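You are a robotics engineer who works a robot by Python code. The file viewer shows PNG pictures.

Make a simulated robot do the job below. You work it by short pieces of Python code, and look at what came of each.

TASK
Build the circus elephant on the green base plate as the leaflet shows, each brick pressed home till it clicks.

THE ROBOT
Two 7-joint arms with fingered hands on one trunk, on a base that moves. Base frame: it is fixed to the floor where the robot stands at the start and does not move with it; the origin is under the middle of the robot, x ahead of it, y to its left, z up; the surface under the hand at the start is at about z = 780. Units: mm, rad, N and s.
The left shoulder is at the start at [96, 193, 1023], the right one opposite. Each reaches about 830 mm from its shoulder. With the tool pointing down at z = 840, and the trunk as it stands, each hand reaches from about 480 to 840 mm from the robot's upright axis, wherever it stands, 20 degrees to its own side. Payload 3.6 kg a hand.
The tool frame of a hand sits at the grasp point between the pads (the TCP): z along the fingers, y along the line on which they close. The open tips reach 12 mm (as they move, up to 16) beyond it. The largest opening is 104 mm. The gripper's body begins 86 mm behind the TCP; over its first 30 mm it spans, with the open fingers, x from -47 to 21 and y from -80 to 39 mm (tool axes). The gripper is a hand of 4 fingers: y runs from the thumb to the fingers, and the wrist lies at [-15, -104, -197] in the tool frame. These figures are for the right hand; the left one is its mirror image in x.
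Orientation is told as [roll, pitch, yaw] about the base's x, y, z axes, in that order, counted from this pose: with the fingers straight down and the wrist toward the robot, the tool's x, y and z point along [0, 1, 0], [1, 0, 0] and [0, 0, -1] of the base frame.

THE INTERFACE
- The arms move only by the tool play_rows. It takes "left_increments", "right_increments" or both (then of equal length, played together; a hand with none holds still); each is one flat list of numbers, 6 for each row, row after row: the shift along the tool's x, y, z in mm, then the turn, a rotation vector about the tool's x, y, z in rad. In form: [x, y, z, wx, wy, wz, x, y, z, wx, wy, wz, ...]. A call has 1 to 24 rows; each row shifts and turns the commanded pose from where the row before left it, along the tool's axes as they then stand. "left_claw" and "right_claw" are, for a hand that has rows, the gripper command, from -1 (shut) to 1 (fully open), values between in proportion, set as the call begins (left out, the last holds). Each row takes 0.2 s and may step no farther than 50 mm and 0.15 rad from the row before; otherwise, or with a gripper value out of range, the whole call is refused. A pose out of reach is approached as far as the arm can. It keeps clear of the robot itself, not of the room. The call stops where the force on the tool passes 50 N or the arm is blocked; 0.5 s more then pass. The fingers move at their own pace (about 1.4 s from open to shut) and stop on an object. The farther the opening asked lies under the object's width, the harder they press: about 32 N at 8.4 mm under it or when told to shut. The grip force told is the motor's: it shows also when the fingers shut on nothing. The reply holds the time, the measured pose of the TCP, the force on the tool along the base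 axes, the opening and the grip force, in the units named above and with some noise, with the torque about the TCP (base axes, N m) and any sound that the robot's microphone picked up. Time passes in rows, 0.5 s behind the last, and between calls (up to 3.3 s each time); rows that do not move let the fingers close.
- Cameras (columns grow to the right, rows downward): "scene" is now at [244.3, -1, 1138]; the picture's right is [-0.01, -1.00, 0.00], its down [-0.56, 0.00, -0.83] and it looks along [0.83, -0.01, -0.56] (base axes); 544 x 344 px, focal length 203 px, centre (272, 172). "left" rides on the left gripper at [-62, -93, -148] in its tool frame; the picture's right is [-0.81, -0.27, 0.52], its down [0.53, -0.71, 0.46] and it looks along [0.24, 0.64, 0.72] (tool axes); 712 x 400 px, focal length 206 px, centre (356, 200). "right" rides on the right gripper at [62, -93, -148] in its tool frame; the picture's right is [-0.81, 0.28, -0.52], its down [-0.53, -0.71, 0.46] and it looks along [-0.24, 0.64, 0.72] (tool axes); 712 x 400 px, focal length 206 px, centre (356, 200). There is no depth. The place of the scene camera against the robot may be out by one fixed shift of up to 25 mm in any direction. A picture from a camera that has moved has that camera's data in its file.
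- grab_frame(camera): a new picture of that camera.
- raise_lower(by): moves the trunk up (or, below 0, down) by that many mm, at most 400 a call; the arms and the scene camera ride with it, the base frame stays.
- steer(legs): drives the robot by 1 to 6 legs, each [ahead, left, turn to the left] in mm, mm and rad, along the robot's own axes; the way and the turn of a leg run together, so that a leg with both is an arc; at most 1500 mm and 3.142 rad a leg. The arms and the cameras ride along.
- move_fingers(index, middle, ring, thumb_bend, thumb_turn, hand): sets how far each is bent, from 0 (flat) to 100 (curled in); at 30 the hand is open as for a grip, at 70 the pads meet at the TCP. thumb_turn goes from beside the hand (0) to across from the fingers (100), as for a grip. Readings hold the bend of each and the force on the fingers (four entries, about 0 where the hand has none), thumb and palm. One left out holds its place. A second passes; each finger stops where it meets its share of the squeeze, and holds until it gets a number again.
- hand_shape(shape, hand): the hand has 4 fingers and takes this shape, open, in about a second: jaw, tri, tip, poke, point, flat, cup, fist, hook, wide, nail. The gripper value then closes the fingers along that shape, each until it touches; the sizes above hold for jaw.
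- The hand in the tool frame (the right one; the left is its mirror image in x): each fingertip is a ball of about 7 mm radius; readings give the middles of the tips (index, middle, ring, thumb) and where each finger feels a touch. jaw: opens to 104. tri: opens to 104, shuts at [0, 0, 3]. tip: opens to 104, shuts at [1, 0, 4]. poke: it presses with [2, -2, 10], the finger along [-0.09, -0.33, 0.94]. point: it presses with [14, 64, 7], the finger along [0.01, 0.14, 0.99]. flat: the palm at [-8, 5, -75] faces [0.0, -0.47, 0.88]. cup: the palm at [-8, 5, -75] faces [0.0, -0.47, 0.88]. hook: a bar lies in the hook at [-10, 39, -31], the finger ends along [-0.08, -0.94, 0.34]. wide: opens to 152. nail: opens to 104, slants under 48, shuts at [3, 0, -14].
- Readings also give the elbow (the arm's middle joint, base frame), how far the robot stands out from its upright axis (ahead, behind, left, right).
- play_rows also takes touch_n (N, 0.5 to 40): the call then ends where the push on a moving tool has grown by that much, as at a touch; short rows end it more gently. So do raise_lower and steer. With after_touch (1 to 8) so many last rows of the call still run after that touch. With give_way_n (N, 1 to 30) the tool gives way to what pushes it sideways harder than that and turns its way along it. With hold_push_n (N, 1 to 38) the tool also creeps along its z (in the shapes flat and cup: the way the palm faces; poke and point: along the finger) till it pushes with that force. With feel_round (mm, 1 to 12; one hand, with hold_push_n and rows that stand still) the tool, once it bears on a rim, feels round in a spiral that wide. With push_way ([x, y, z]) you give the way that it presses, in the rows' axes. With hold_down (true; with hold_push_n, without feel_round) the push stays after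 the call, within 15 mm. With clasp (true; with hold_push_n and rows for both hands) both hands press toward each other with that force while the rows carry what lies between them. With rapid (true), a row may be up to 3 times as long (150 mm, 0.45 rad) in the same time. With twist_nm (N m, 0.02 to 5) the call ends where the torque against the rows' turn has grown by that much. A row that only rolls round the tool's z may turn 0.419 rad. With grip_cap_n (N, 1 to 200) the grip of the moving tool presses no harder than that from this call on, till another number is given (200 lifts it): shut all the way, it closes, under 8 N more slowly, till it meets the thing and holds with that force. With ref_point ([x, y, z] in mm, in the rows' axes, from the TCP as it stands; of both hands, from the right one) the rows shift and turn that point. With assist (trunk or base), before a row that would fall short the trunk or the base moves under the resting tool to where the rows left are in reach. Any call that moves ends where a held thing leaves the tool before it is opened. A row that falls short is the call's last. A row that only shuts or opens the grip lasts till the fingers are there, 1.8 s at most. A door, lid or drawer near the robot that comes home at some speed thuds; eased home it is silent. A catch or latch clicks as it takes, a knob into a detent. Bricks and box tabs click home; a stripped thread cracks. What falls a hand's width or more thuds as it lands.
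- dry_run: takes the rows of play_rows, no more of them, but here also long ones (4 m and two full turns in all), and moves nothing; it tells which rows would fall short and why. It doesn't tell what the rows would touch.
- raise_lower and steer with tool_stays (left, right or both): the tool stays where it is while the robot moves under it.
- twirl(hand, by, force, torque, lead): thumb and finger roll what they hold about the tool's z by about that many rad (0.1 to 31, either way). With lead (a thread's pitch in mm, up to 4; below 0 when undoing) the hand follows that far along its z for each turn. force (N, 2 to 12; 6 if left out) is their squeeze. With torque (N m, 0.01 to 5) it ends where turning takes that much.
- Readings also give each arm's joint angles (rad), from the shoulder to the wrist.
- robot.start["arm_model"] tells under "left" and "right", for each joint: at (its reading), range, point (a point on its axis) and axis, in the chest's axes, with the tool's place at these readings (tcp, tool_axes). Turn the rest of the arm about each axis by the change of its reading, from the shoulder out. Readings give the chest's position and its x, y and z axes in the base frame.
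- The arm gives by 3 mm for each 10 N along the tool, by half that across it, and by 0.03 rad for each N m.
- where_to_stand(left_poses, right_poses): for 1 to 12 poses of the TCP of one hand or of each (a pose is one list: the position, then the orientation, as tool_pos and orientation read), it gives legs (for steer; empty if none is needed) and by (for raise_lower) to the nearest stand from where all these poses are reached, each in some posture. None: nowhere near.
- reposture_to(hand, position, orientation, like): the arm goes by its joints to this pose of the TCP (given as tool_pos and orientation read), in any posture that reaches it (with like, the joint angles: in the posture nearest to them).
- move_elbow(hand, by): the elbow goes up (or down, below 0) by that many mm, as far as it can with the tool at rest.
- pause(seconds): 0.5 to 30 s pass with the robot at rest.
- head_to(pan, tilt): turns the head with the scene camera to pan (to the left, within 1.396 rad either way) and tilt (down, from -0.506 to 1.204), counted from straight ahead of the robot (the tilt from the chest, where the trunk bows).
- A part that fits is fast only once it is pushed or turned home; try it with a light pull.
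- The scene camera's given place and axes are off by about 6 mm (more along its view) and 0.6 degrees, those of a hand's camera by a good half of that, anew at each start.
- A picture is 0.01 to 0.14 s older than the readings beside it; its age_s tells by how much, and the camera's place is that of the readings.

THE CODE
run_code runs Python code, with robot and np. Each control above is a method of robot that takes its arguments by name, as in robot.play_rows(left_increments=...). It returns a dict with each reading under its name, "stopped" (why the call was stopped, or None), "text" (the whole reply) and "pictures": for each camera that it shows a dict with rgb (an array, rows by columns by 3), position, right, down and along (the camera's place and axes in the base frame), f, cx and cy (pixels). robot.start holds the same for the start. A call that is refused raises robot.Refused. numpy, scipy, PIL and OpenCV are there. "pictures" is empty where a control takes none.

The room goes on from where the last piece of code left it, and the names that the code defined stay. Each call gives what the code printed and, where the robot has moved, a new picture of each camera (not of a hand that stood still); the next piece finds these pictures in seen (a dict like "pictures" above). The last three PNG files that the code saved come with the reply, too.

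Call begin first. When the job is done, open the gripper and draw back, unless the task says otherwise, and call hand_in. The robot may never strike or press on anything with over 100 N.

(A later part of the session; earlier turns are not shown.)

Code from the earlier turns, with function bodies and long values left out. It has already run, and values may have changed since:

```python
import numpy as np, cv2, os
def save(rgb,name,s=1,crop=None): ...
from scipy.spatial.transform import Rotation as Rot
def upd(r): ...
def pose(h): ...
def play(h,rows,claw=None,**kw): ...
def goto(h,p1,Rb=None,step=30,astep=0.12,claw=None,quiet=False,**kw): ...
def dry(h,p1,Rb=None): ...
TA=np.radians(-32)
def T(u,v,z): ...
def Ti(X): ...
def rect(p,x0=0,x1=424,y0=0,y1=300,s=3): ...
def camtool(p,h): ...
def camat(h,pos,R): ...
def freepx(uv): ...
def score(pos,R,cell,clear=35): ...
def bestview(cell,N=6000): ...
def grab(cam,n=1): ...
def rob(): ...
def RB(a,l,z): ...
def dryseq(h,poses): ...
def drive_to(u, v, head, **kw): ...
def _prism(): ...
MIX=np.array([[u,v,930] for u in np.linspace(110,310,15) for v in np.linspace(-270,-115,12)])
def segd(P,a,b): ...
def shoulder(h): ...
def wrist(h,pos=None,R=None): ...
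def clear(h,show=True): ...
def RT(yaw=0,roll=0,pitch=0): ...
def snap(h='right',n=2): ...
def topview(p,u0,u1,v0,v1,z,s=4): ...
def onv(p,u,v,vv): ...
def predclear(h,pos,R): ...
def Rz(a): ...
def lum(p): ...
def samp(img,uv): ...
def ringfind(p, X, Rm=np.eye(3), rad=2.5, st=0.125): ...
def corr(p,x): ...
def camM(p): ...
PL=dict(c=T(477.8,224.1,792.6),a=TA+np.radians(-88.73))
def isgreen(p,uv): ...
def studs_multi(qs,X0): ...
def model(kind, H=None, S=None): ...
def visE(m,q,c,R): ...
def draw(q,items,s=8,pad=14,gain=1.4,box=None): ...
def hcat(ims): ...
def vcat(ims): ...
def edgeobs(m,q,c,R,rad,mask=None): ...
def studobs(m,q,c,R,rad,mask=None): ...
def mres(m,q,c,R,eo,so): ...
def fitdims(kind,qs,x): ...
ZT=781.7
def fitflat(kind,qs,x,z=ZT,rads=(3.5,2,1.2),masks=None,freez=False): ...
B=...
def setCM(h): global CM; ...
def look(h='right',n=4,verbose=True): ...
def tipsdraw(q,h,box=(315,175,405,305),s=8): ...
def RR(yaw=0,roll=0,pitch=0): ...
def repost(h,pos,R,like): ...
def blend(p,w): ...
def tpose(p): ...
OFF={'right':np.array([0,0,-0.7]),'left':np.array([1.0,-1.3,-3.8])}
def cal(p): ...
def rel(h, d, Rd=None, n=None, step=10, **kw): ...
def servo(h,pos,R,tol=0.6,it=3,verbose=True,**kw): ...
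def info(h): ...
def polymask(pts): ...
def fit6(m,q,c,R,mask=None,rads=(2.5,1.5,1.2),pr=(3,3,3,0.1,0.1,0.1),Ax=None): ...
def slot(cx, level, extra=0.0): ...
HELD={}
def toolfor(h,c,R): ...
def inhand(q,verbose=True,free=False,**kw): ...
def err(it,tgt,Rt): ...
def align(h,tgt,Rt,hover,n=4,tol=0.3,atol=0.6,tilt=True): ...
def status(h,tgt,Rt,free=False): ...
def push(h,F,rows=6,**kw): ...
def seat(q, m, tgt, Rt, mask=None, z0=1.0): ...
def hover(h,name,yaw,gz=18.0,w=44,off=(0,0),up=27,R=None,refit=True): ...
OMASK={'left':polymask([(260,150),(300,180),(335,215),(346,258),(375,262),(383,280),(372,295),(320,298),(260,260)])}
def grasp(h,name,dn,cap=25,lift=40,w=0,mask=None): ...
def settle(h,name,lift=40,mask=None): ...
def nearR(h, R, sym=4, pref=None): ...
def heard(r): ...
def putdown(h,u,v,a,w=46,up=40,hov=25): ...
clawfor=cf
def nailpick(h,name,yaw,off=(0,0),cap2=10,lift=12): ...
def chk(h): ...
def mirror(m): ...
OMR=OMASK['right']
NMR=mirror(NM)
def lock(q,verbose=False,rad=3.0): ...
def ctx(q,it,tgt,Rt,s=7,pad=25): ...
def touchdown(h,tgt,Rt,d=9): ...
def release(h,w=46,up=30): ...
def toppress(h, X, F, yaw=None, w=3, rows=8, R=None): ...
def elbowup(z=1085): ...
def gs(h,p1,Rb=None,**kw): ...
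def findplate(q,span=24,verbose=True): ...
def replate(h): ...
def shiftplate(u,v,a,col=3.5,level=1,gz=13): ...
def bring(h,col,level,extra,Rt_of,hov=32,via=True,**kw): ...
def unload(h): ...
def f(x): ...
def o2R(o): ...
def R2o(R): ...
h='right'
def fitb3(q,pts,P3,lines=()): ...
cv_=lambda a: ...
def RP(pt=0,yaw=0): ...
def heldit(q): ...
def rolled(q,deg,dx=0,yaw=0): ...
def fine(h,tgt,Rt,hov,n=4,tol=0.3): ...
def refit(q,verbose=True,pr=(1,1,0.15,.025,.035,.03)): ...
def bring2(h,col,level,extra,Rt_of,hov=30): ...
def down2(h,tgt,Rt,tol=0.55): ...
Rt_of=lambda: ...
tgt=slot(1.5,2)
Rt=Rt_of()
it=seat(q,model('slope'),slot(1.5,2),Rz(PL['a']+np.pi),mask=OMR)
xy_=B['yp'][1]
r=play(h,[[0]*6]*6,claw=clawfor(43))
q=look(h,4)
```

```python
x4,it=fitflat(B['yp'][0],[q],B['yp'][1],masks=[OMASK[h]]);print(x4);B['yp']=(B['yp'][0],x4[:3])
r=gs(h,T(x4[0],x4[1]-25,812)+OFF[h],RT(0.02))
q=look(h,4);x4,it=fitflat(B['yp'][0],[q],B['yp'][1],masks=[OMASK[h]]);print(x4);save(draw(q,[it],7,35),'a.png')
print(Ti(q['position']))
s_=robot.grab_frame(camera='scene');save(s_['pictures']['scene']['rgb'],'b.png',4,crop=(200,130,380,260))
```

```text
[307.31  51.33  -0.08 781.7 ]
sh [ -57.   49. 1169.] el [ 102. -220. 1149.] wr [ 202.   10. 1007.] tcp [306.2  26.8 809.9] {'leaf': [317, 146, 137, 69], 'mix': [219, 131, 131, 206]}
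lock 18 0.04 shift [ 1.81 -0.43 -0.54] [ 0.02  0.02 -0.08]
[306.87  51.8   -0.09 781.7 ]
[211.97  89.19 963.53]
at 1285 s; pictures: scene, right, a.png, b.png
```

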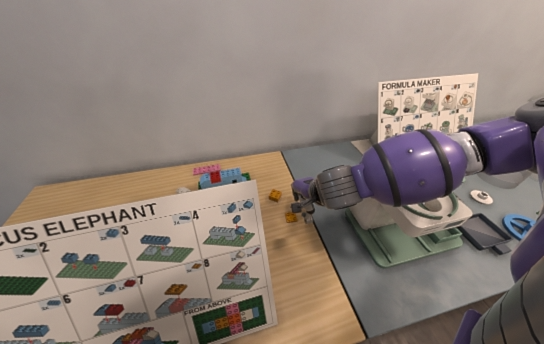

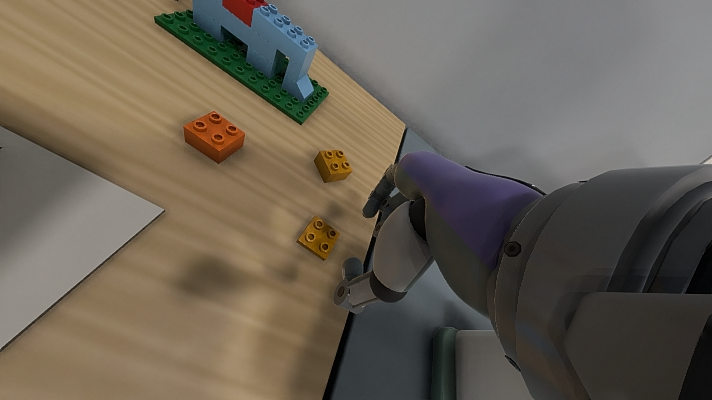

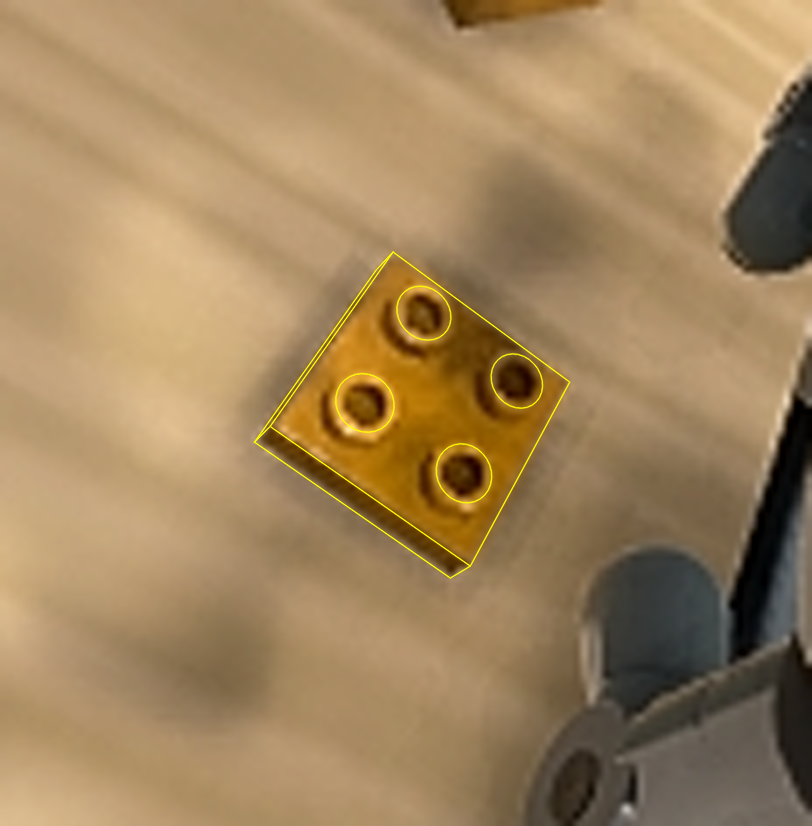

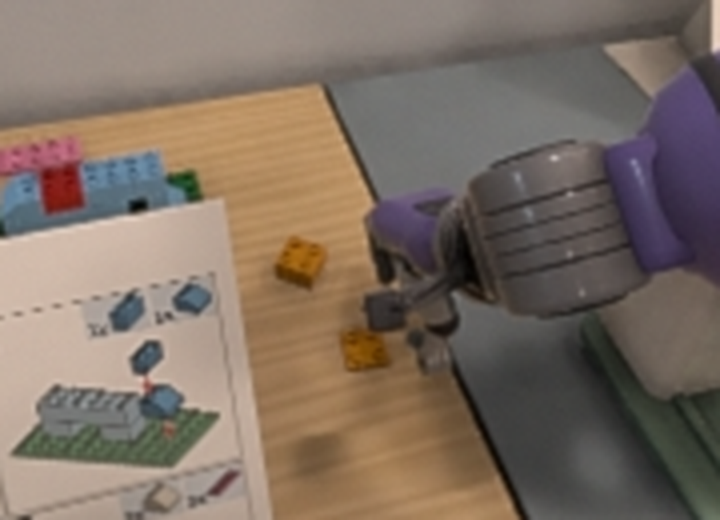

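```python
B['yp']=(B['yp'][0],x4[:3]);xy_=x4[:3];Ry_=RT(-0.07)
g_=T(xy_[0],xy_[1],ZT-6)
q=servo(h,g_+[0,0,20],Ry_,tol=0.7,it=3,step=5)
x4,it=fitflat(B['yp'][0],[q],xy_,masks=[OMASK[h]]);print(x4);B['yp']=(B['yp'][0],x4[:3]);save(draw(q,[it],7,35),'b.png');clear(h)
dn=T(x4[0],x4[1],ZT-6)-tpose(q)[0];print(Rz(-TA)@dn)
r=rel(h,dn+[0,0,7],step=3,touch_n=2);assert not r['stopped']
r=rel(h,[0,0,-12],n=16,touch_n=2);print(Ti(pose(h)[0]-OFF[h]),r[h+'_finger forces'],r['stopped'] is not None)
r=play(h,[[0]*6]*8,claw=-1,grip_cap_n=5,hold_push_n=3);info(h)
r=play(h,[[0]*6]*4,claw=-1,grip_cap_n=9,hold_push_n=3);info(h)
q=settle(h,'yp',lift=12,mask=OMASK[h]);info(h);KEEP=dict(HELD[h])
```

```text
servo 18 [ -0.86  25.35 -15.1 ] 4.96
 servo 19 [-0.32  1.13 -0.06] 0.29
 servo 18 [ 0.71 -0.69 -0.14] 0.3
 servo 18 [-0.38 -0.46  1.14] 0.37
[306.76  51.78  -0.09 781.7 ]
sh [ -56.   49. 1169.] el [ 136. -198. 1137.] wr [201.  45. 992.] tcp [305.3  53.  794.9] {'leaf': [307, 111, 109, 42], 'mix': [206, 135, 162, 238]}
[ -0.48  -0.48 -18.86]
[306.06  51.99 774.9 ] [2.0, 0.0, 0.1, 0.0, 0.0, 0.1] True
right w 26.9 gf 5.3 ff [5.2, 0.1, 0.1, 0.0, 5.3, 0.0] F [0.2, 0.5, 0.2] tips [[2.1, 19.8, -13.2], [-8.4, -2.9, -57.1], [-24.3, -4.1, -64.1], [1.5, -21.3, -15.4]] stop None
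   > right_touch: [[1.1, 14.8, -11.3], -, -, [0.2, -17.1, -9.7]]
right w 26.8 gf 9.3 ff [9.1, 0.0, 0.1, 0.0, 9.0, 0.1] F [-0.6, -0.8, 2.7] tips [[2.1, 19.8, -13.2], [-9.5, -1.7, -58.4], [-25.6, -4.3, -65.3], [1.5, -21.3, -15.4]] stop None
   > right_touch: [[-0.1, 15.2, -9.9], -, -, [-0.4, -16.7, -8.6]]
 expect [-0.35  0.3  -7.91]
 inhand [-0.27 -1.7  -7.88] rpy [-0.2 -0.1 85. ] 19 3 0.56 [0.36 0.27 0.15] [1.  1.5 0.8]
 inhand [-1.5  -0.29 -4.87] rpy [-5.6 -1.7 84.7] 20 3 0.36 [0.45 0.88 1.15] [1.  1.1 0.7]
 inhand [-0.6  -2.55 -7.89] rpy [-7.  -0.2 84. ] 17 3 0.89 [0.23 0.26 0.15] [1.  1.1 0.6]
26.4 [8.0, 0.1, 0.1, 0.1, 8.1, 0.0]
right w 26.4 gf 9.3 ff [8.0, 0.1, 0.1, 0.1, 8.1, 0.0] F [0.4, -0.2, 1.1] tips [[2.1, 19.8, -13.2], [-9.5, -1.7, -58.4], [-25.6, -4.3, -65.3], [2.8, -22.0, -14.0]] stop None
   > right_touch: [[-0.4, 15.2, -10.3], -, -, [-1.0, -17.9, -8.4]]
at 1301 s; pictures: scene, right, b.png, a.png
```

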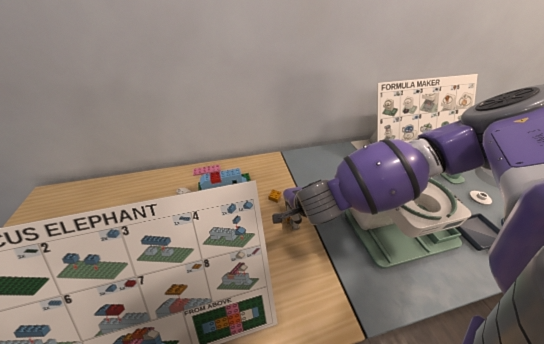

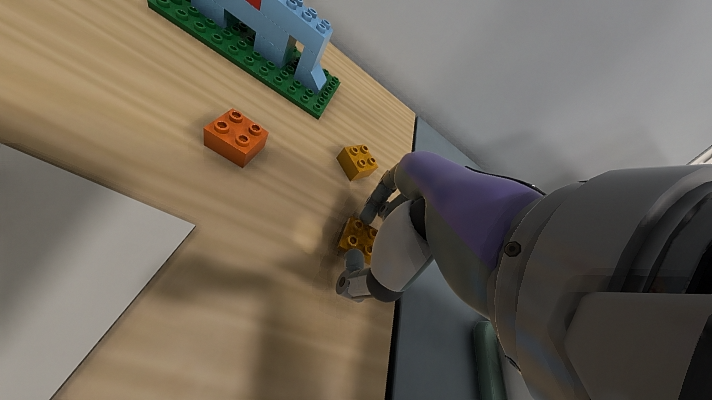

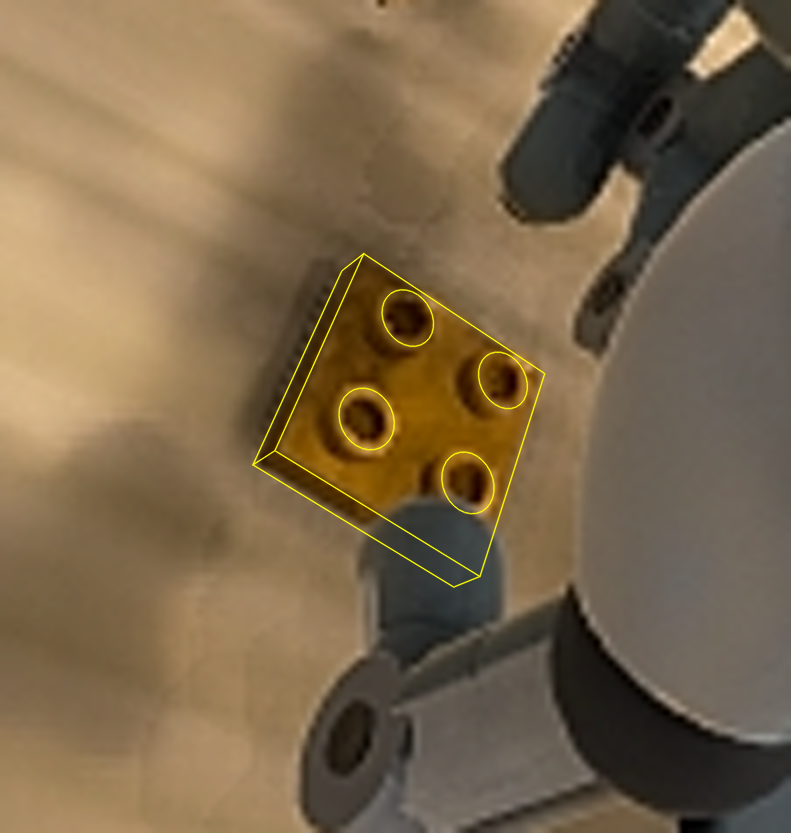

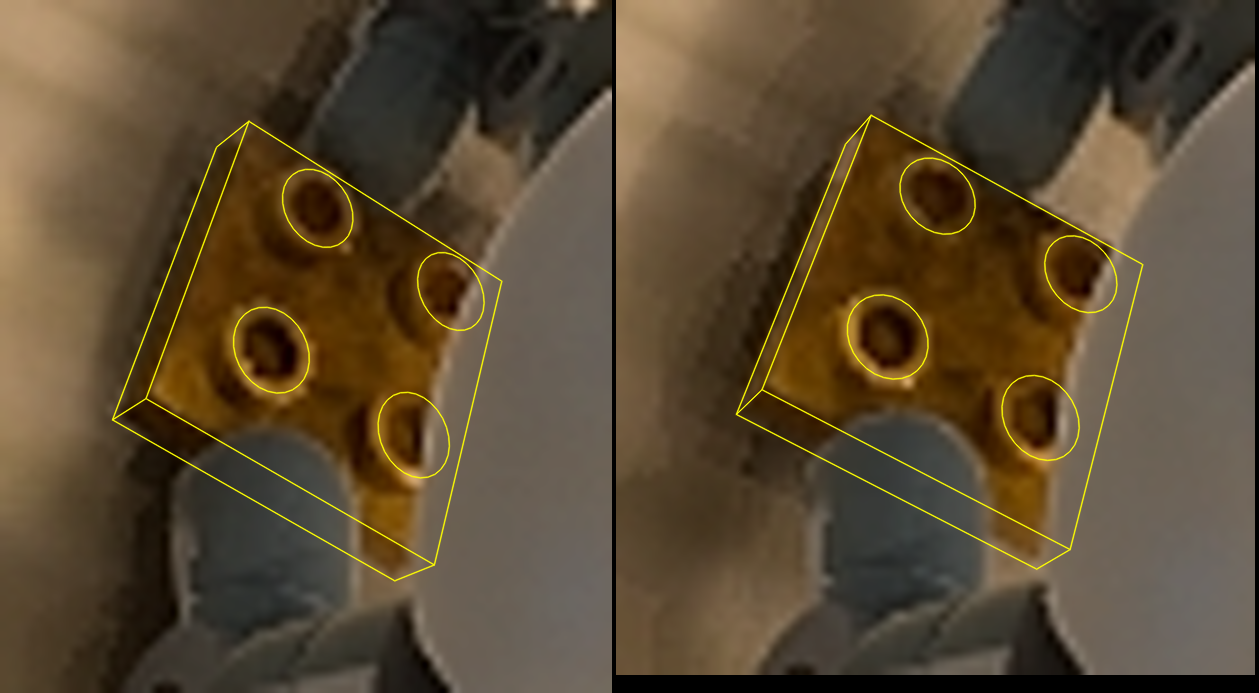

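```python
r=rel(h,Rz(TA)@[10,-12,40],step=6);chk(h)
r=gs(h,T(400,70,850)+OFF[h],step=8,seg=120);chk(h)
r=gs(h,T(460,110,875)+OFF[h],step=8,seg=120);chk(h);info(h)
q=replate(h);it=inhand(q,free=True);it=inhand(q,free=True);a_=draw(q,[it],10,12);kf=dict(HELD[h])
it=inhand(q);save(hcat([a_,draw(q,[it],10,12)]),'a.png')
```

```text
grip 26.4 [8.0, 0.0, 0.1, 0.0, 8.0, 0.0] []
sh [ -56.   50. 1172.] el [ 163. -179. 1156.] wr [ 294.   60. 1046.] tcp [398.9  68.4 848.7] {'leaf': [299, 119, 119, 89], 'mix': [225, 178, 183, 261]}
 grip 26.4 [8.0, 0.1, 0.0, 0.0, 8.0, 0.0] []
sh [ -56.   50. 1172.] el [ 198. -131. 1157.] wr [ 354.  101. 1073.] tcp [458.7 109.5 876.6] {'leaf': [274, 143, 144, 144], 'mix': [227, 208, 244, 314]}
 grip 25.4 [8.6, 0.0, 0.0, 0.1, 8.4, 0.1] []
right w 25.4 gf 9.2 ff [8.6, 0.0, 0.0, 0.1, 8.4, 0.1] F [0.4, 0.4, -0.3] tips [[2.1, 19.6, -13.2], [-9.5, -1.7, -58.4], [-25.6, -4.3, -65.3], [0.8, -22.4, -14.8]] stop None
   > right_touch: [[-1.7, 14.8, -9.0], -, -, [-2.6, -16.2, -8.2]]
plate 26 [471.56 224.77 792.6 ] -87.94
 inhand [-2.3  -0.14 -4.49] rpy [-9.9  0.6 86.2] 19 3 0.78 [0.45 0.74 1.02] [0.9 1.4 0.8]
 inhand [-3.44  0.71 -3.63] rpy [-12.7  -0.2  85. ] 24 3 1.11 [0.41 0.75 1.05] [0.9 1.1 0.7]
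 inhand [-1.19 -2.73 -7.89] rpy [-12.2   3.6  86.5] 9 2 1.23 [0.5  0.26 0.15] [1.  2.1 0.8]
at 1308 s; pictures: scene, right, a.png
```

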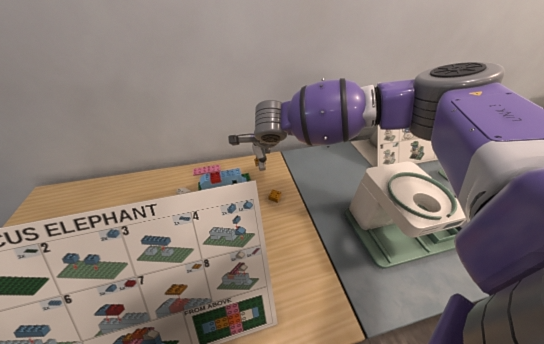

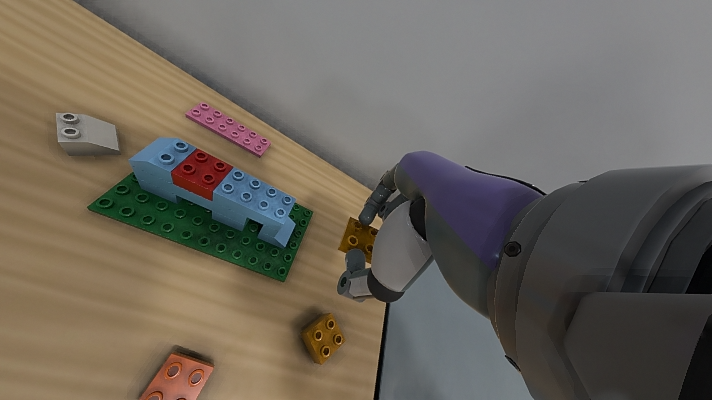

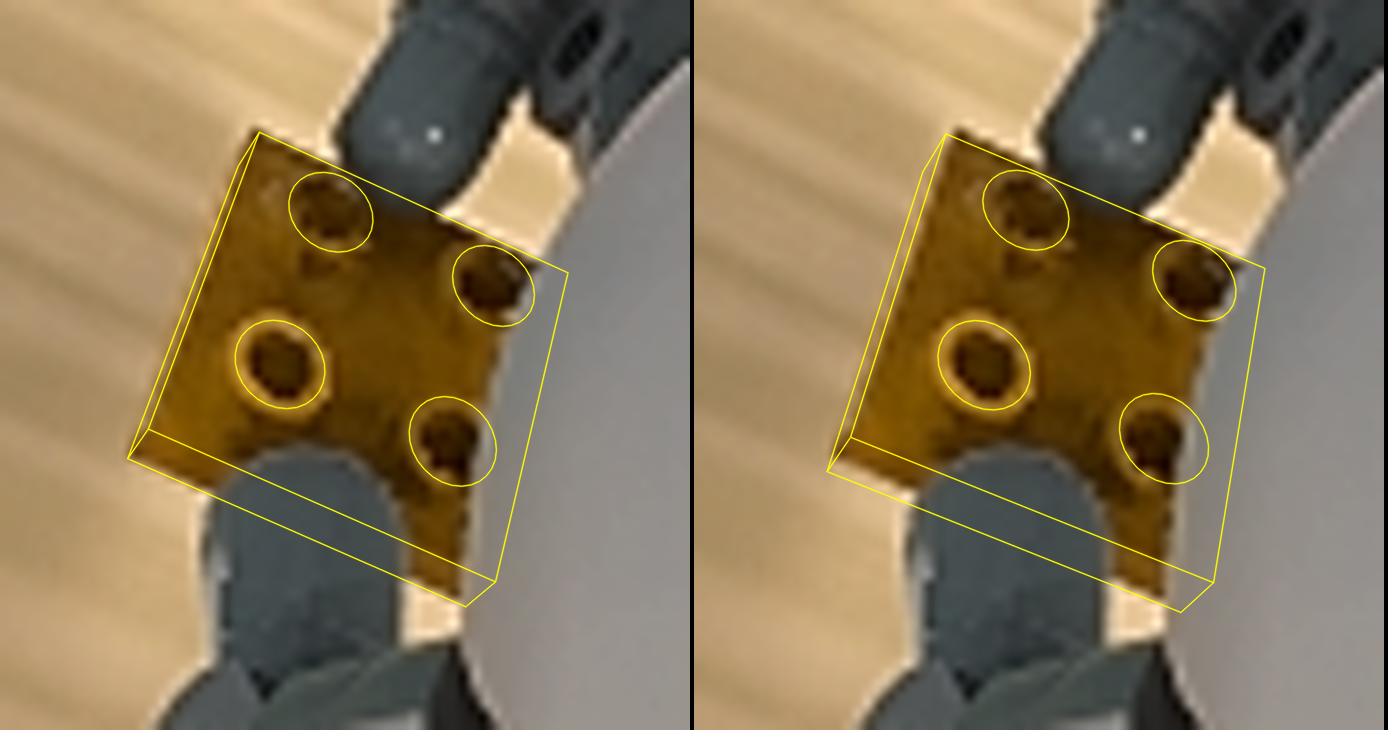

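```python
def multifit(q,rolls,c0,mask,m,yaw0=0):
    tp,tR=tpose(q);out=[]
    for ro in rolls:
        Rl=Rot.from_euler('y',ro,degrees=True).as_matrix()@KEEP0['R'];piv=np.array([0,0,-9.5])
        for dz in(0,2):
            cl=piv+Rot.from_euler('y',ro,degrees=True).as_matrix()@(c0+[0,0,dz]-piv)
            c,R,inf=fit6(m,q,tp+tR@cl,tR@Rl,mask,rads=(3,2,1.3,1.2),pr=(3,2,2,.1,.2,.1),Ax=tR)
            out.append((inf['ne']+4*inf['ns']-10*inf['rms'],c,R,inf,ro))
            print(ro,dz,(tR.T@(c-tp)).round(1),np.degrees(Rot.from_matrix(Rz(-TA)@R).as_euler('xyz')).round(1),inf['ne'],inf['ns'],round(inf['rms'],2))
    out.sort(key=lambda o:-o[0]);return out[0]
KEEP0=dict(HELD[h]);KEEP0['R']=Ry_.T@Rz(TA-0.06)
q=look(h,4);info(h)
best=multifit(q,[-10,-18,-26,-34],np.array([-2,-0.8,-6.5]),OMASK[h],HELD[h]['m'])
save(draw(q,[(HELD[h]['m'],best[1],best[2])],12,12),'a.png')
```

```text
lock 26 0.04 shift [ 0.13 -0.5   0.1 ] [ 0.09 -0.03  0.05]
right w 24.9 gf 9.5 ff [8.5, 0.1, 0.0, 0.0, 8.5, 0.0] F [-0.4, -0.1, -0.3] tips [[2.1, 19.6, -13.2], [-9.5, -1.7, -58.4], [-25.6, -4.3, -65.3], [0.8, -22.4, -14.8]] stop None
   > right_touch: [[-0.5, 15.3, -8.8], -, -, [-2.6, -16.4, -7.2]]
-10 0 [-2.9 -0.2 -4.9] [-12.7  -0.2  -2.9] 22 3 1.07
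-10 2 [-3.2  0.2 -4.5] [-13.3   0.   -3.2] 24 3 1.11
-18 0 [-2.5 -0.4 -5.2] [-11.6   0.2  -2.6] 9 3 1.34
-18 2 [-2.5  0.  -4.4] [-10.4   0.3  -2.1] 10 3 1.09
-26 0 [-2.8 -0.4 -5.3] [-13.   -0.2  -3.2] 22 3 1.14
-26 2 [-2.8 -0.1 -4.6] [-11.6   0.4  -2.9] 10 3 1.21
-34 0 [-2.7 -0.7 -5.6] [-13.    0.3  -3.4] 21 3 1.1
-34 2 [-2.9 -0.1 -4.7] [-12.1   0.4  -3.2] 10 3 1.27
at 1309 s; pictures: scene, a.png
```

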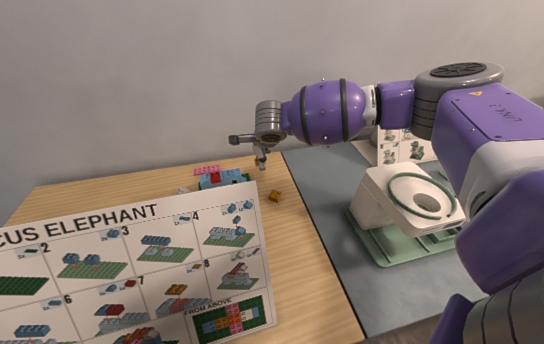

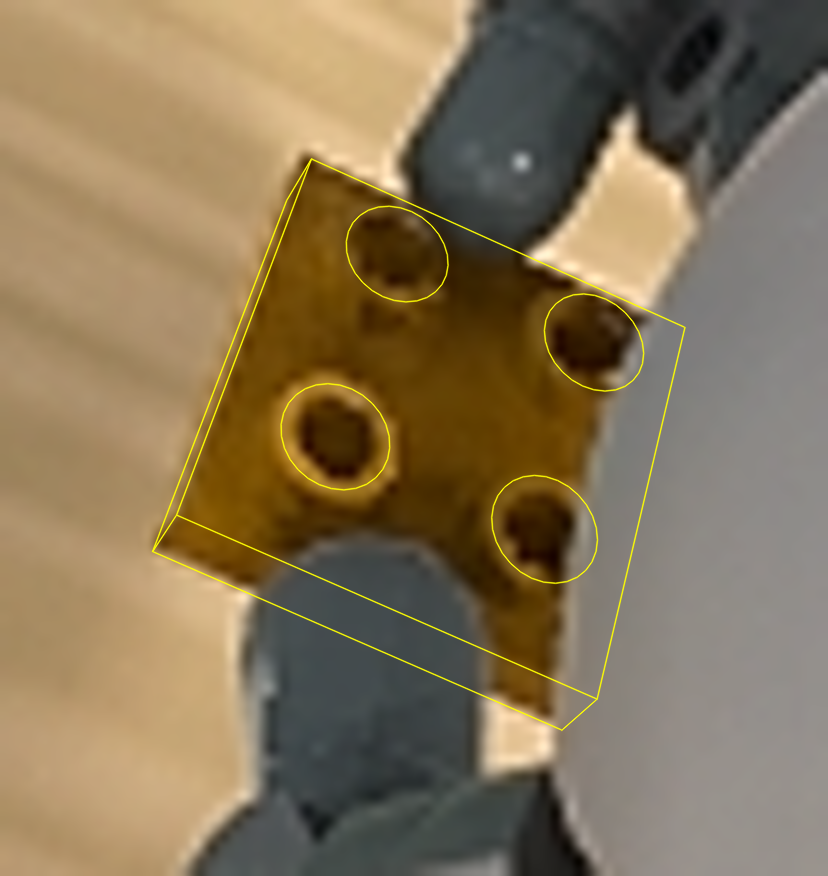

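```python
tp,tR=tpose(q);HELD[h]['c'],HELD[h]['R']=tR.T@(best[1]-tp),tR.T@best[2];HELD[h]['z']=HELD[h]['c'][2];KEEP=dict(HELD[h])
Rt_of=lambda:Rz(PL['a']+np.pi/2)
pos_,Rtool_=toolfor(h,slot(3.5,3)+[0,0,26],Rt_of());print(Ti(pos_),R2o(Rz(-TA)@Rtool_),predclear(h,pos_,Rtool_))
r=gs(h,pos_+OFF[h],Rtool_,step=8,seg=200);chk(h)
q=replate(h);tgt=slot(3.5,3);Rt=Rt_of();it=refit(q,pr=(1.5,1.5,1.0,.05,.15,.05));print(err(it,tgt,Rt),HELD[h]['c']);info(h)
save(ctx(q,it,tgt,Rt,9,22),'a.png')
```

```text
[470.39 252.92 868.01] [ 0.23 -0.    0.03] {'el': array([ 235.,  -57., 1135.]), 'D': 461, 'leaf': [218, 117, 145, 151], 'mix': [212, 212]}
sh [ -57.   49. 1169.] el [ 236.  -51. 1142.] wr [ 371.  190. 1055.] tcp [473.8 253.5 867.5] {'leaf': [216, 119, 148, 154], 'mix': [221, 220, 334, 410]}
 grip 25.2 [8.5, 0.1, 0.0, 0.0, 8.6, 0.0] []
plate 19 [473.36 224.72 792.6 ] -88.1
 refit [ 1.31 -0.44 -0.1 ] [-1.9  1.  -0.6] 10 3 1.3
(array([-0.89,  0.74, 26.05]), array([2.14, 1.06, 0.37])) [-1.91 -0.26 -4.56]
right w 25.2 gf 9.0 ff [8.6, 0.0, 0.1, 0.0, 8.5, 0.1] F [-0.4, 0.2, 0.8] tips [[3.1, 19.9, -12.4], [-9.5, -1.7, -58.4], [-25.6, -4.3, -65.3], [1.8, -22.1, -14.1]] stop None
   > right_touch: [[0.2, 15.5, -8.6], -, -, [-1.0, -17.4, -7.4]]
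at 1313 s; pictures: scene, right, a.png
```

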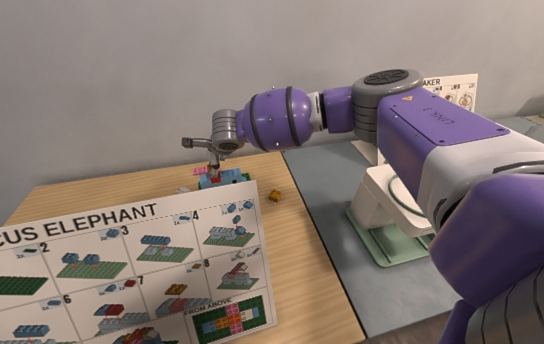

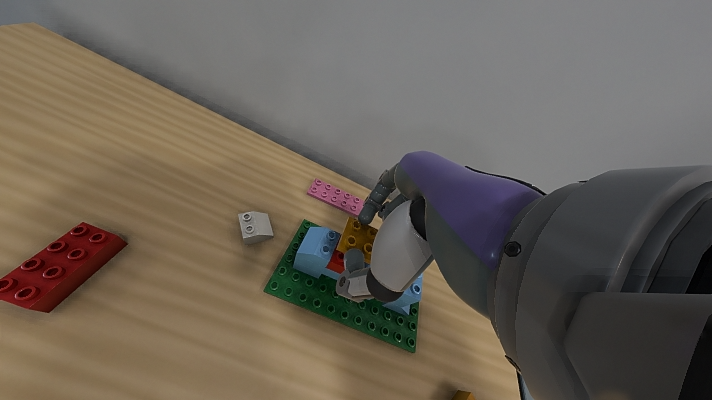

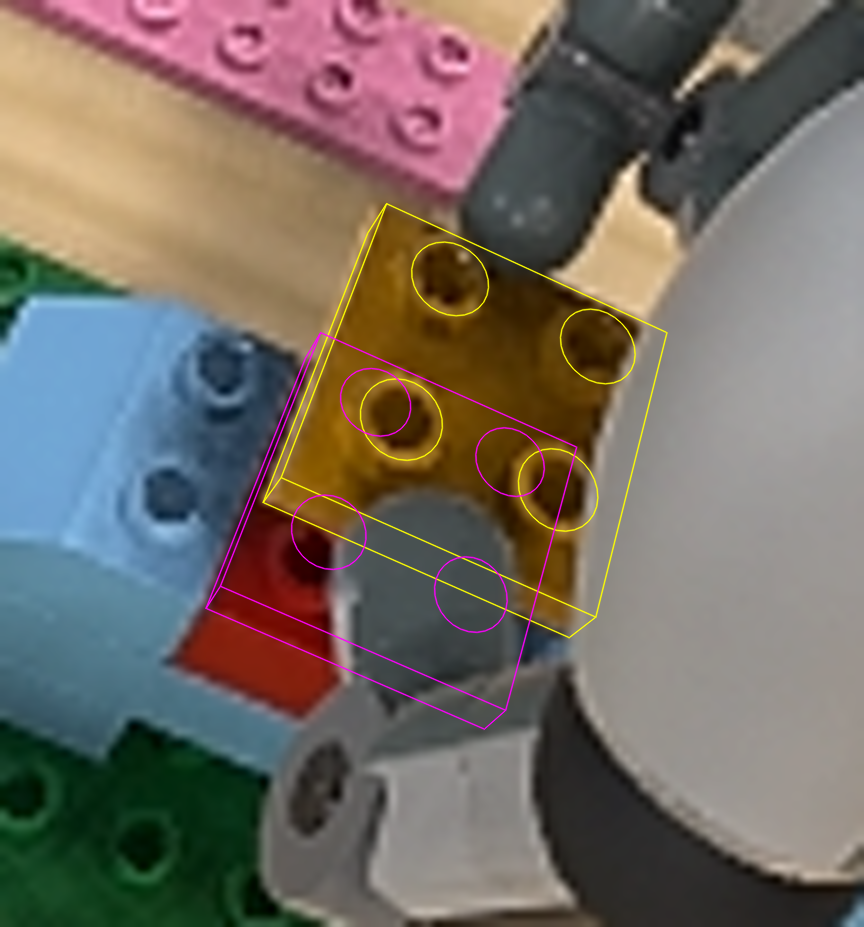

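```python
HELD[h]['R']=Rot.from_matrix([HELD[h]['R'],KEEP['R']]).mean().as_matrix();KEEP=dict(HELD[h])
q,it=fine(h,tgt,Rt,9,n=2,tol=0.5)
r=rel(h,[0,0,-9],n=18,touch_n=1.8);print(' touch',r['stopped'] is not None,heard(r));info(h)
def onstuds(q,m,tgt,Rt,z=4.0,sz=0.5,c0=None,mask=None):
    c0=tgt+[0,0,z] if c0 is None else np.r_[c0[:2],tgt[2]+z]
    c,R,inf=fit6(m,q,c0,Rt,mask,rads=(3,2,1.3,1.2),pr=(3,3,sz,.04,.04,.08),Ax=Rz(PL['a']));e,ea=err((m,c,R),tgt,Rt)
    print(' onstuds',q.get('n'),e.round(2),ea.round(1),inf['ne'],inf['ns'],round(inf['rms'],2));return m,c,R
q=look(h,5);it=heldit(q);print(err(it,tgt,Rt));it2=onstuds(q,it[0],tgt,Rt,mask=NMR)
save(hcat([draw(q,[it],9,22),ctx(q,it2,tgt+[0,0,4],Rt,9,22)]),'a.png')
```

```text
fine 18 [-0.68  0.73 25.99] [1.1 0.6 0.3]
 fine 17 [ 0.09 -0.56  9.01] [-0.1 -0.2 -0.2]
 fine 19 [-0.57  0.63  8.76] [0.  0.3 0.2]
 touch True []
right w 25.2 gf 9.2 ff [8.1, 0.1, 0.1, 0.0, 8.2, 0.0] F [-0.7, 0.4, 1.1] tips [[2.5, 18.9, -14.7], [-9.5, -1.7, -58.4], [-25.6, -4.3, -65.3], [3.1, -20.9, -13.8]] stop stopped in row 16 (right hand): the force on the tool changed by as much as was asked; the commanded pose now lies on the row's line, as far along as the tool got
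   > right_touch: [[0.0, 14.9, -8.9], -, -, [-0.1, -17.1, -8.0]]
   > stopped in row 16 (right hand): the force on the tool changed by as much as was asked; the commanded pose now lies on the row's line, as far along as the tool got
lock 17 0.06 shift [ 0.61  0.2  -1.19] [ 0.03 -0.01  0.01]
(array([-0.65, -1.22,  2.54]), array([-0.01,  0.27,  0.29]))
 onstuds 17 [-2.07 -2.44  3.98] [ 1.5  0.  -0.5] 9 3 0.83
at 1321 s; pictures: scene, right, a.png
```

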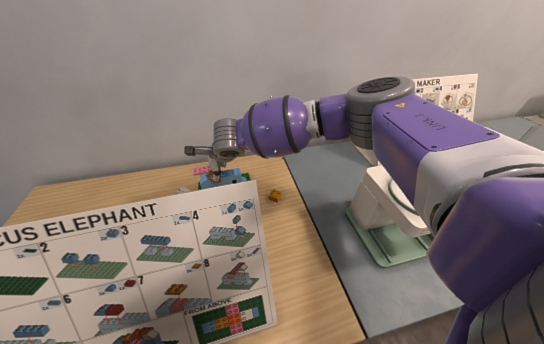

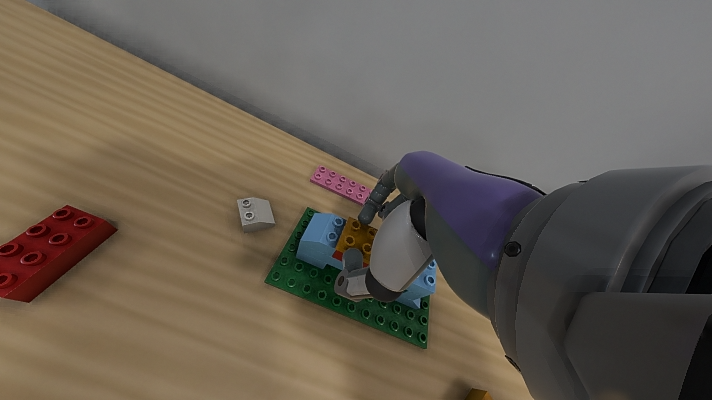

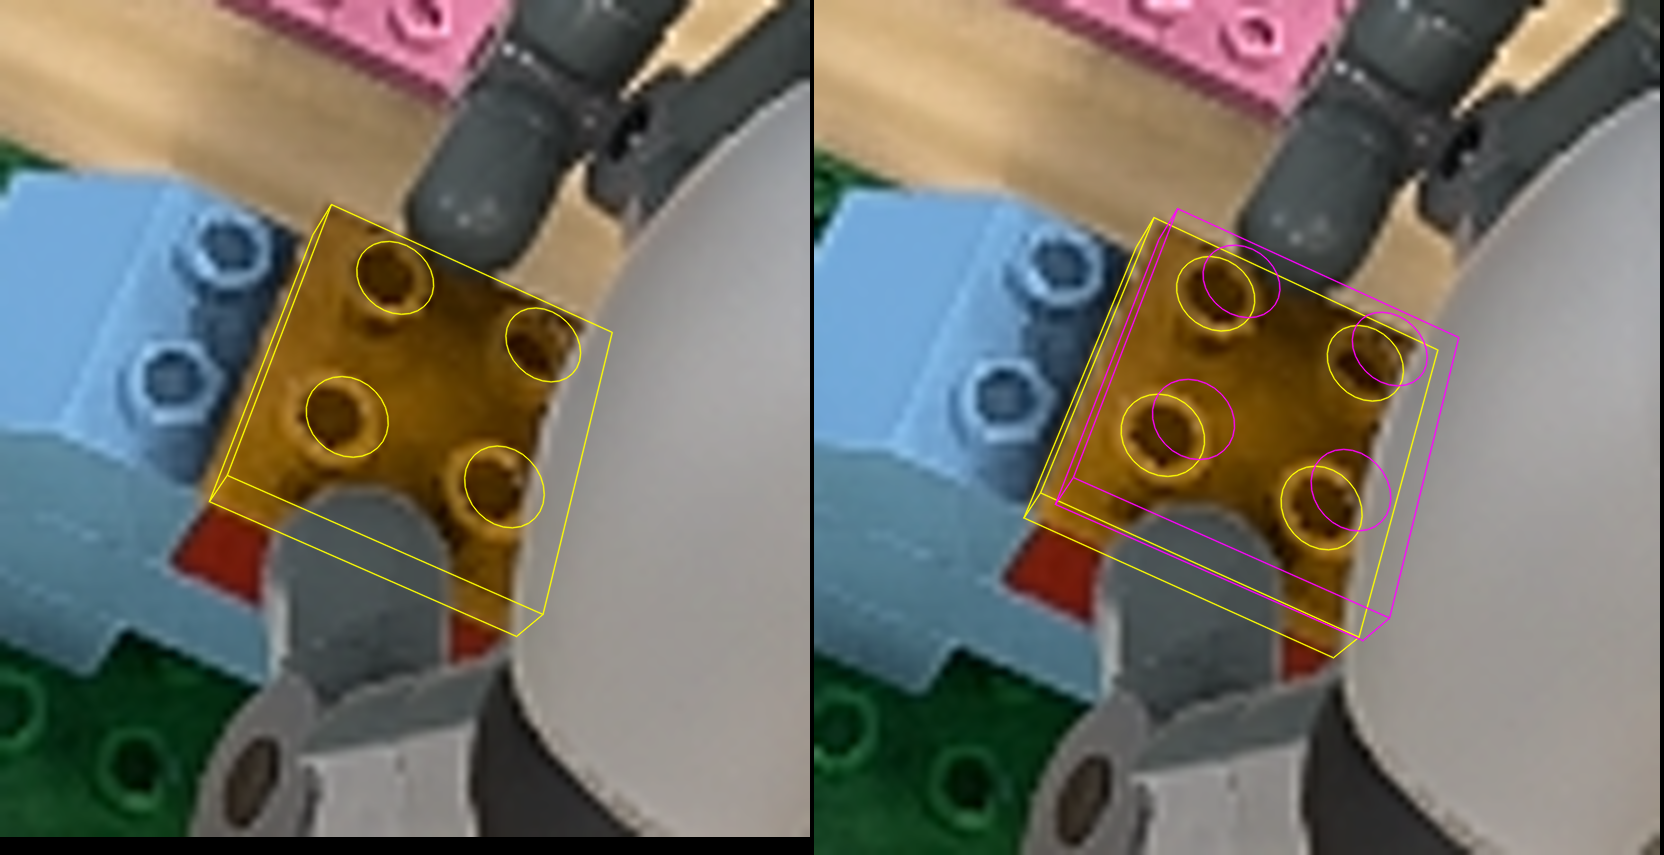

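```python
def nudge_flat(h,q,it,tgt,Rt,mask,n=3,tol=0.6,z=4.0):
    for i in range(n):
        e,ea=err(it,tgt,Rt)
        if np.abs(e[:2]).max()<tol and abs(ea[2])<1.2: break
        r=rel(h,Rz(PL['a'])@[-e[0],-e[1],1.5],Rz(-np.radians(ea[2])),n=3)
        r=rel(h,[0,0,-5],n=10,touch_n=1.8);print(' touch',r['stopped'] is not None,heard(r),r[h+'_wrist_force'],r[h+'_finger forces'])
        q=look(h,5,False);print('  tcp z',round(tpose(q)[0][2],2));it=onstuds(q,it[0],tgt,Rt,z=z,mask=mask)
    return q,it
print(tpose(q)[0][2])
q,it=nudge_flat(h,q,it2,tgt,Rt,NMR,n=2)
save(ctx(q,it,tgt+[0,0,3.5],Rt,9,22),'a.png');info(h)
```

```text
844.1285364222393
 touch True [] [-0.1, -0.2, 0.3] [9.3, 0.1, 0.0, 0.0, 9.5, 0.1]
  tcp z 844.09
 onstuds 20 [0.25 1.03 4.05] [0.7 0.5 1. ] 11 3 0.87
 touch True [] [-0.8, -0.4, 0.6] [8.1, 0.0, 0.0, 0.0, 7.9, 0.0]
  tcp z 844.14
 onstuds 19 [-0.31 -0.43  4.01] [-0.2  0.3  0.5] 10 3 0.7
right w 25.2 gf 9.2 ff [9.5, 0.0, 0.0, 0.0, 9.4, 0.0] F [-0.2, 0.0, -0.3] tips [[3.4, 19.8, -12.8], [-9.5, -1.7, -58.4], [-25.6, -4.3, -65.3], [2.5, -22.2, -15.8]] stop None
   > right_touch: [[-0.2, 14.7, -9.0], -, -, [-0.9, -15.5, -8.4]]
at 1327 s; pictures: scene, a.png
```

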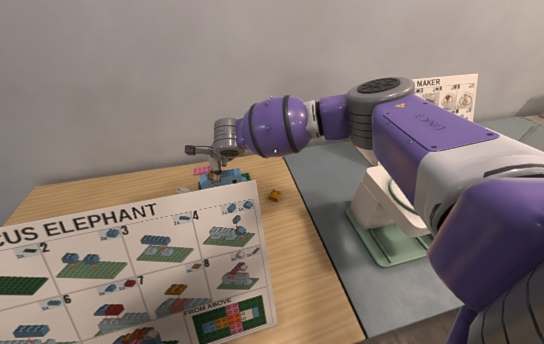

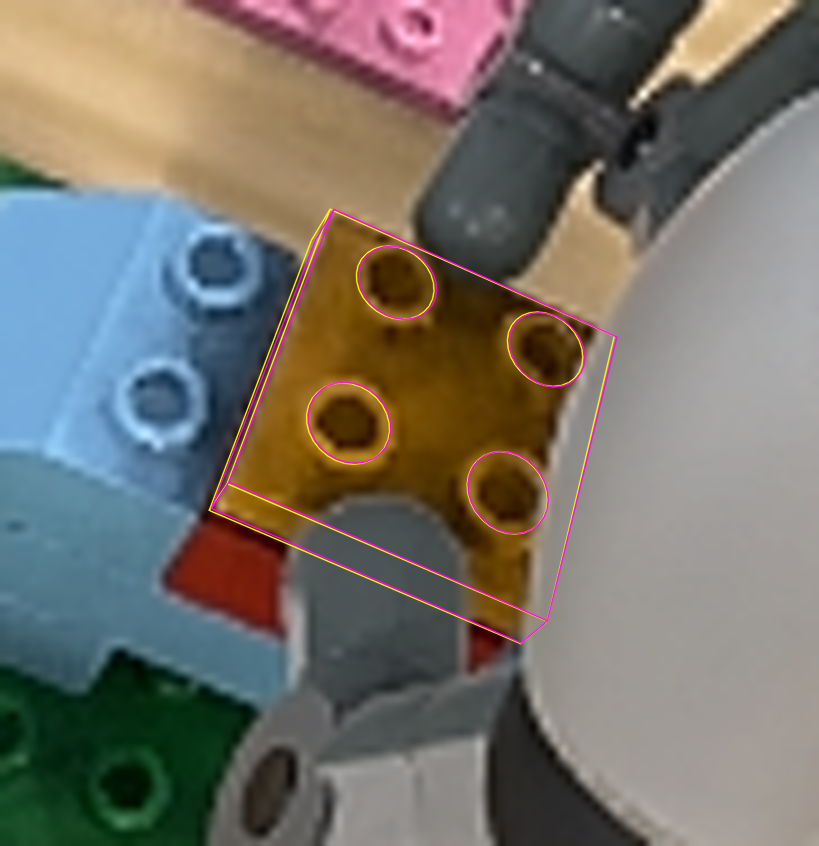

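```python
r=push(h,7,rows=6);print(heard(r))
q=look(h,5,False);print('tcp z',round(tpose(q)[0][2],2));it=seat(q,HELD[h]['m'],tgt,Rt,mask=NMR,z0=3)
save(ctx(q,it,tgt,Rt,9,22),'a.png')
```

```text
right w 26.6 gf 8.3 ff [10.3, 0.0, 0.0, 0.1, 12.3, 0.0] F [-0.6, 1.4, 6.5] tips [[2.1, 20.3, -14.0], [-9.5, -1.7, -58.4], [-25.6, -4.3, -65.3], [2.5, -22.2, -15.8]] stop None
   > right_touch: [[-1.4, 15.1, -9.1], -, -, [-1.3, -16.0, -8.0]]
[]
tcp z 842.22
 seat 19 [-0.07  0.03  3.03] [ 0.5 -0.8 -0.2] 10 3 0.68 sd z 0.36
at 1329 s; pictures: scene, a.png
```

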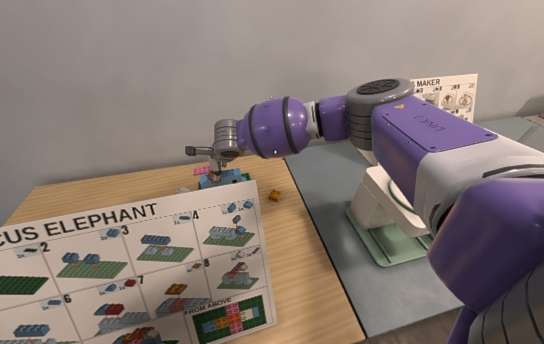

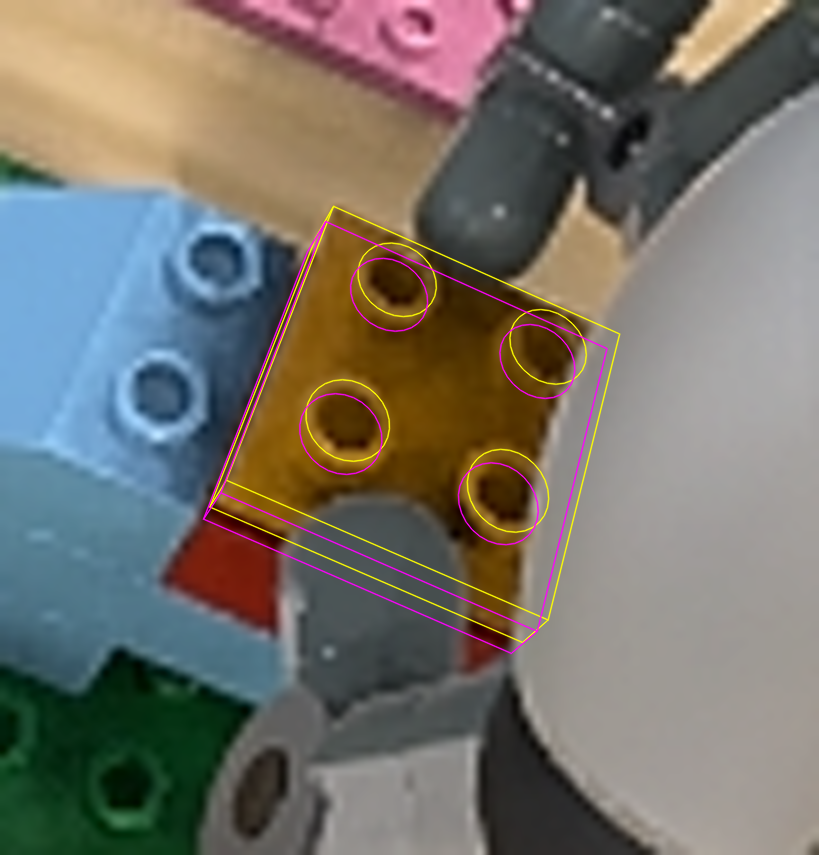

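```python
release(h,42,40)
upd(robot.hand_shape(shape='tri',hand='right'));OMASK[h]=OMR
r=gs(h,slot(3.5,3,50)+OFF[h],RP(0),claw=clawfor(30));r=play(h,[[0]*6]*2)
q=replate(h);tgt=slot(3.5,3);Rt=Rt_of();mYP=model((2,2,'P'));it=onstuds(q,mYP,tgt,Rt,z=3.3,mask=OMR)
save(ctx(q,it,tgt,Rt,9,22),'a.png')
```

```text
unloaded [0.1 0.2 1.2]
 released [] [] [-0.1, -0.4, 0.2]
sh [ -57.   50. 1169.] el [ 249.  -22. 1161.] wr [ 368.  232. 1091.] tcp [472.6 250.1 894.3] {'leaf': [203, 123, 151, 151], 'mix': [249, 249, 377, 445]}
plate 23 [473.85 224.79 792.6 ] -87.88
 onstuds 23 [ 0.06 -0.27  3.06] [-0.4 -0.5  0. ] 27 3 1.04
at 1340 s; pictures: scene, right, a.png
```

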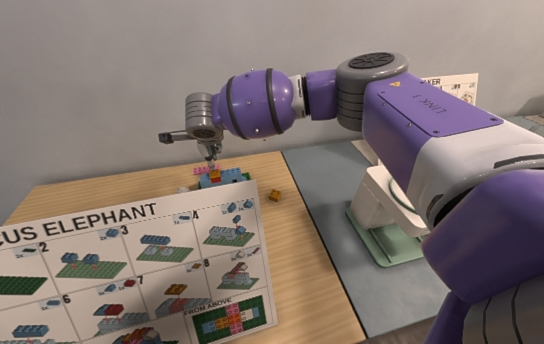

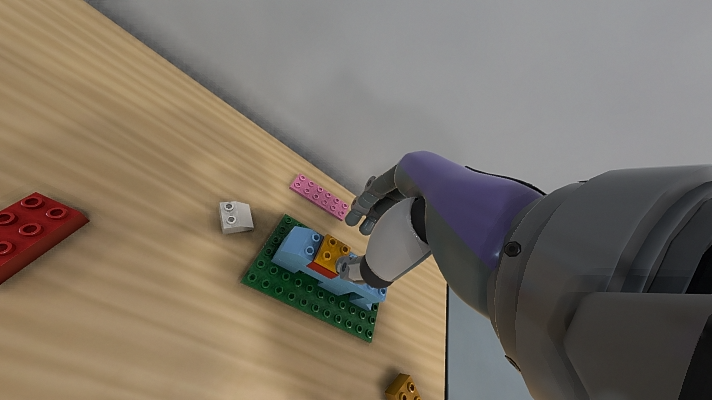

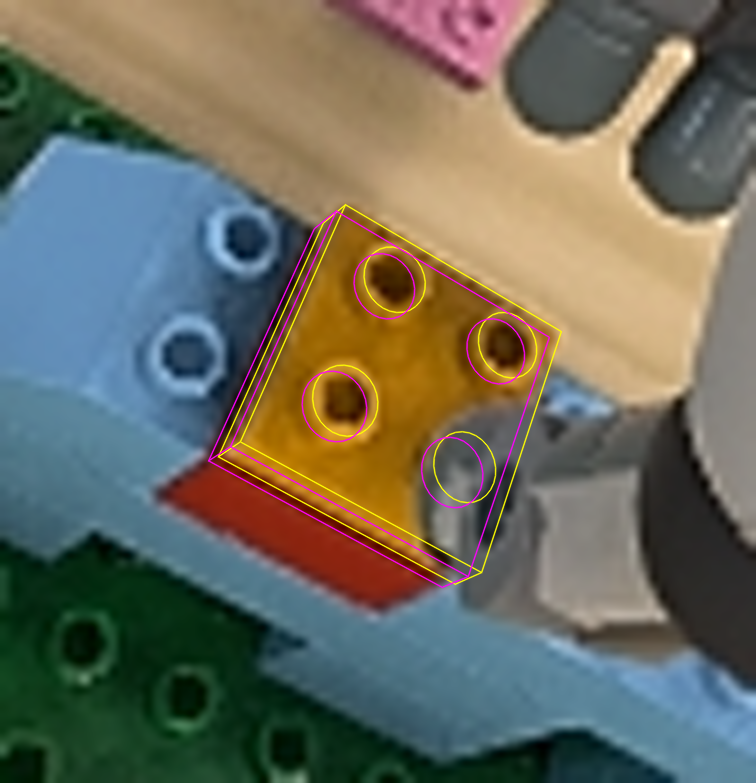

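```python
toppress(h,slot(3.5,3,11+3),20)
r=play(h,[[0]*6]*4,claw=clawfor(40));r=rel(h,[0,0,12],step=6)
q=replate(h);it=seat(q,mYP,slot(3.5,3),Rt_of(),mask=OMR)
save(ctx(q,it,slot(3.5,3),Rt_of(),9,22),'a.png')
```

```text
press 10.8 -> 6.6 [-2.3, -1.3, 20.5] [13.9, 4.5, 0.1, 0.0, 2.5, 0.1] ['heard: click'] None
  up []
plate 23 [473.35 224.82 792.6 ] -87.82
 seat 23 [-0.01  0.02 -0.41] [-0.  0. -0.] 26 3 0.55 sd z 0.34
at 1355 s; pictures: scene, right, a.png
```

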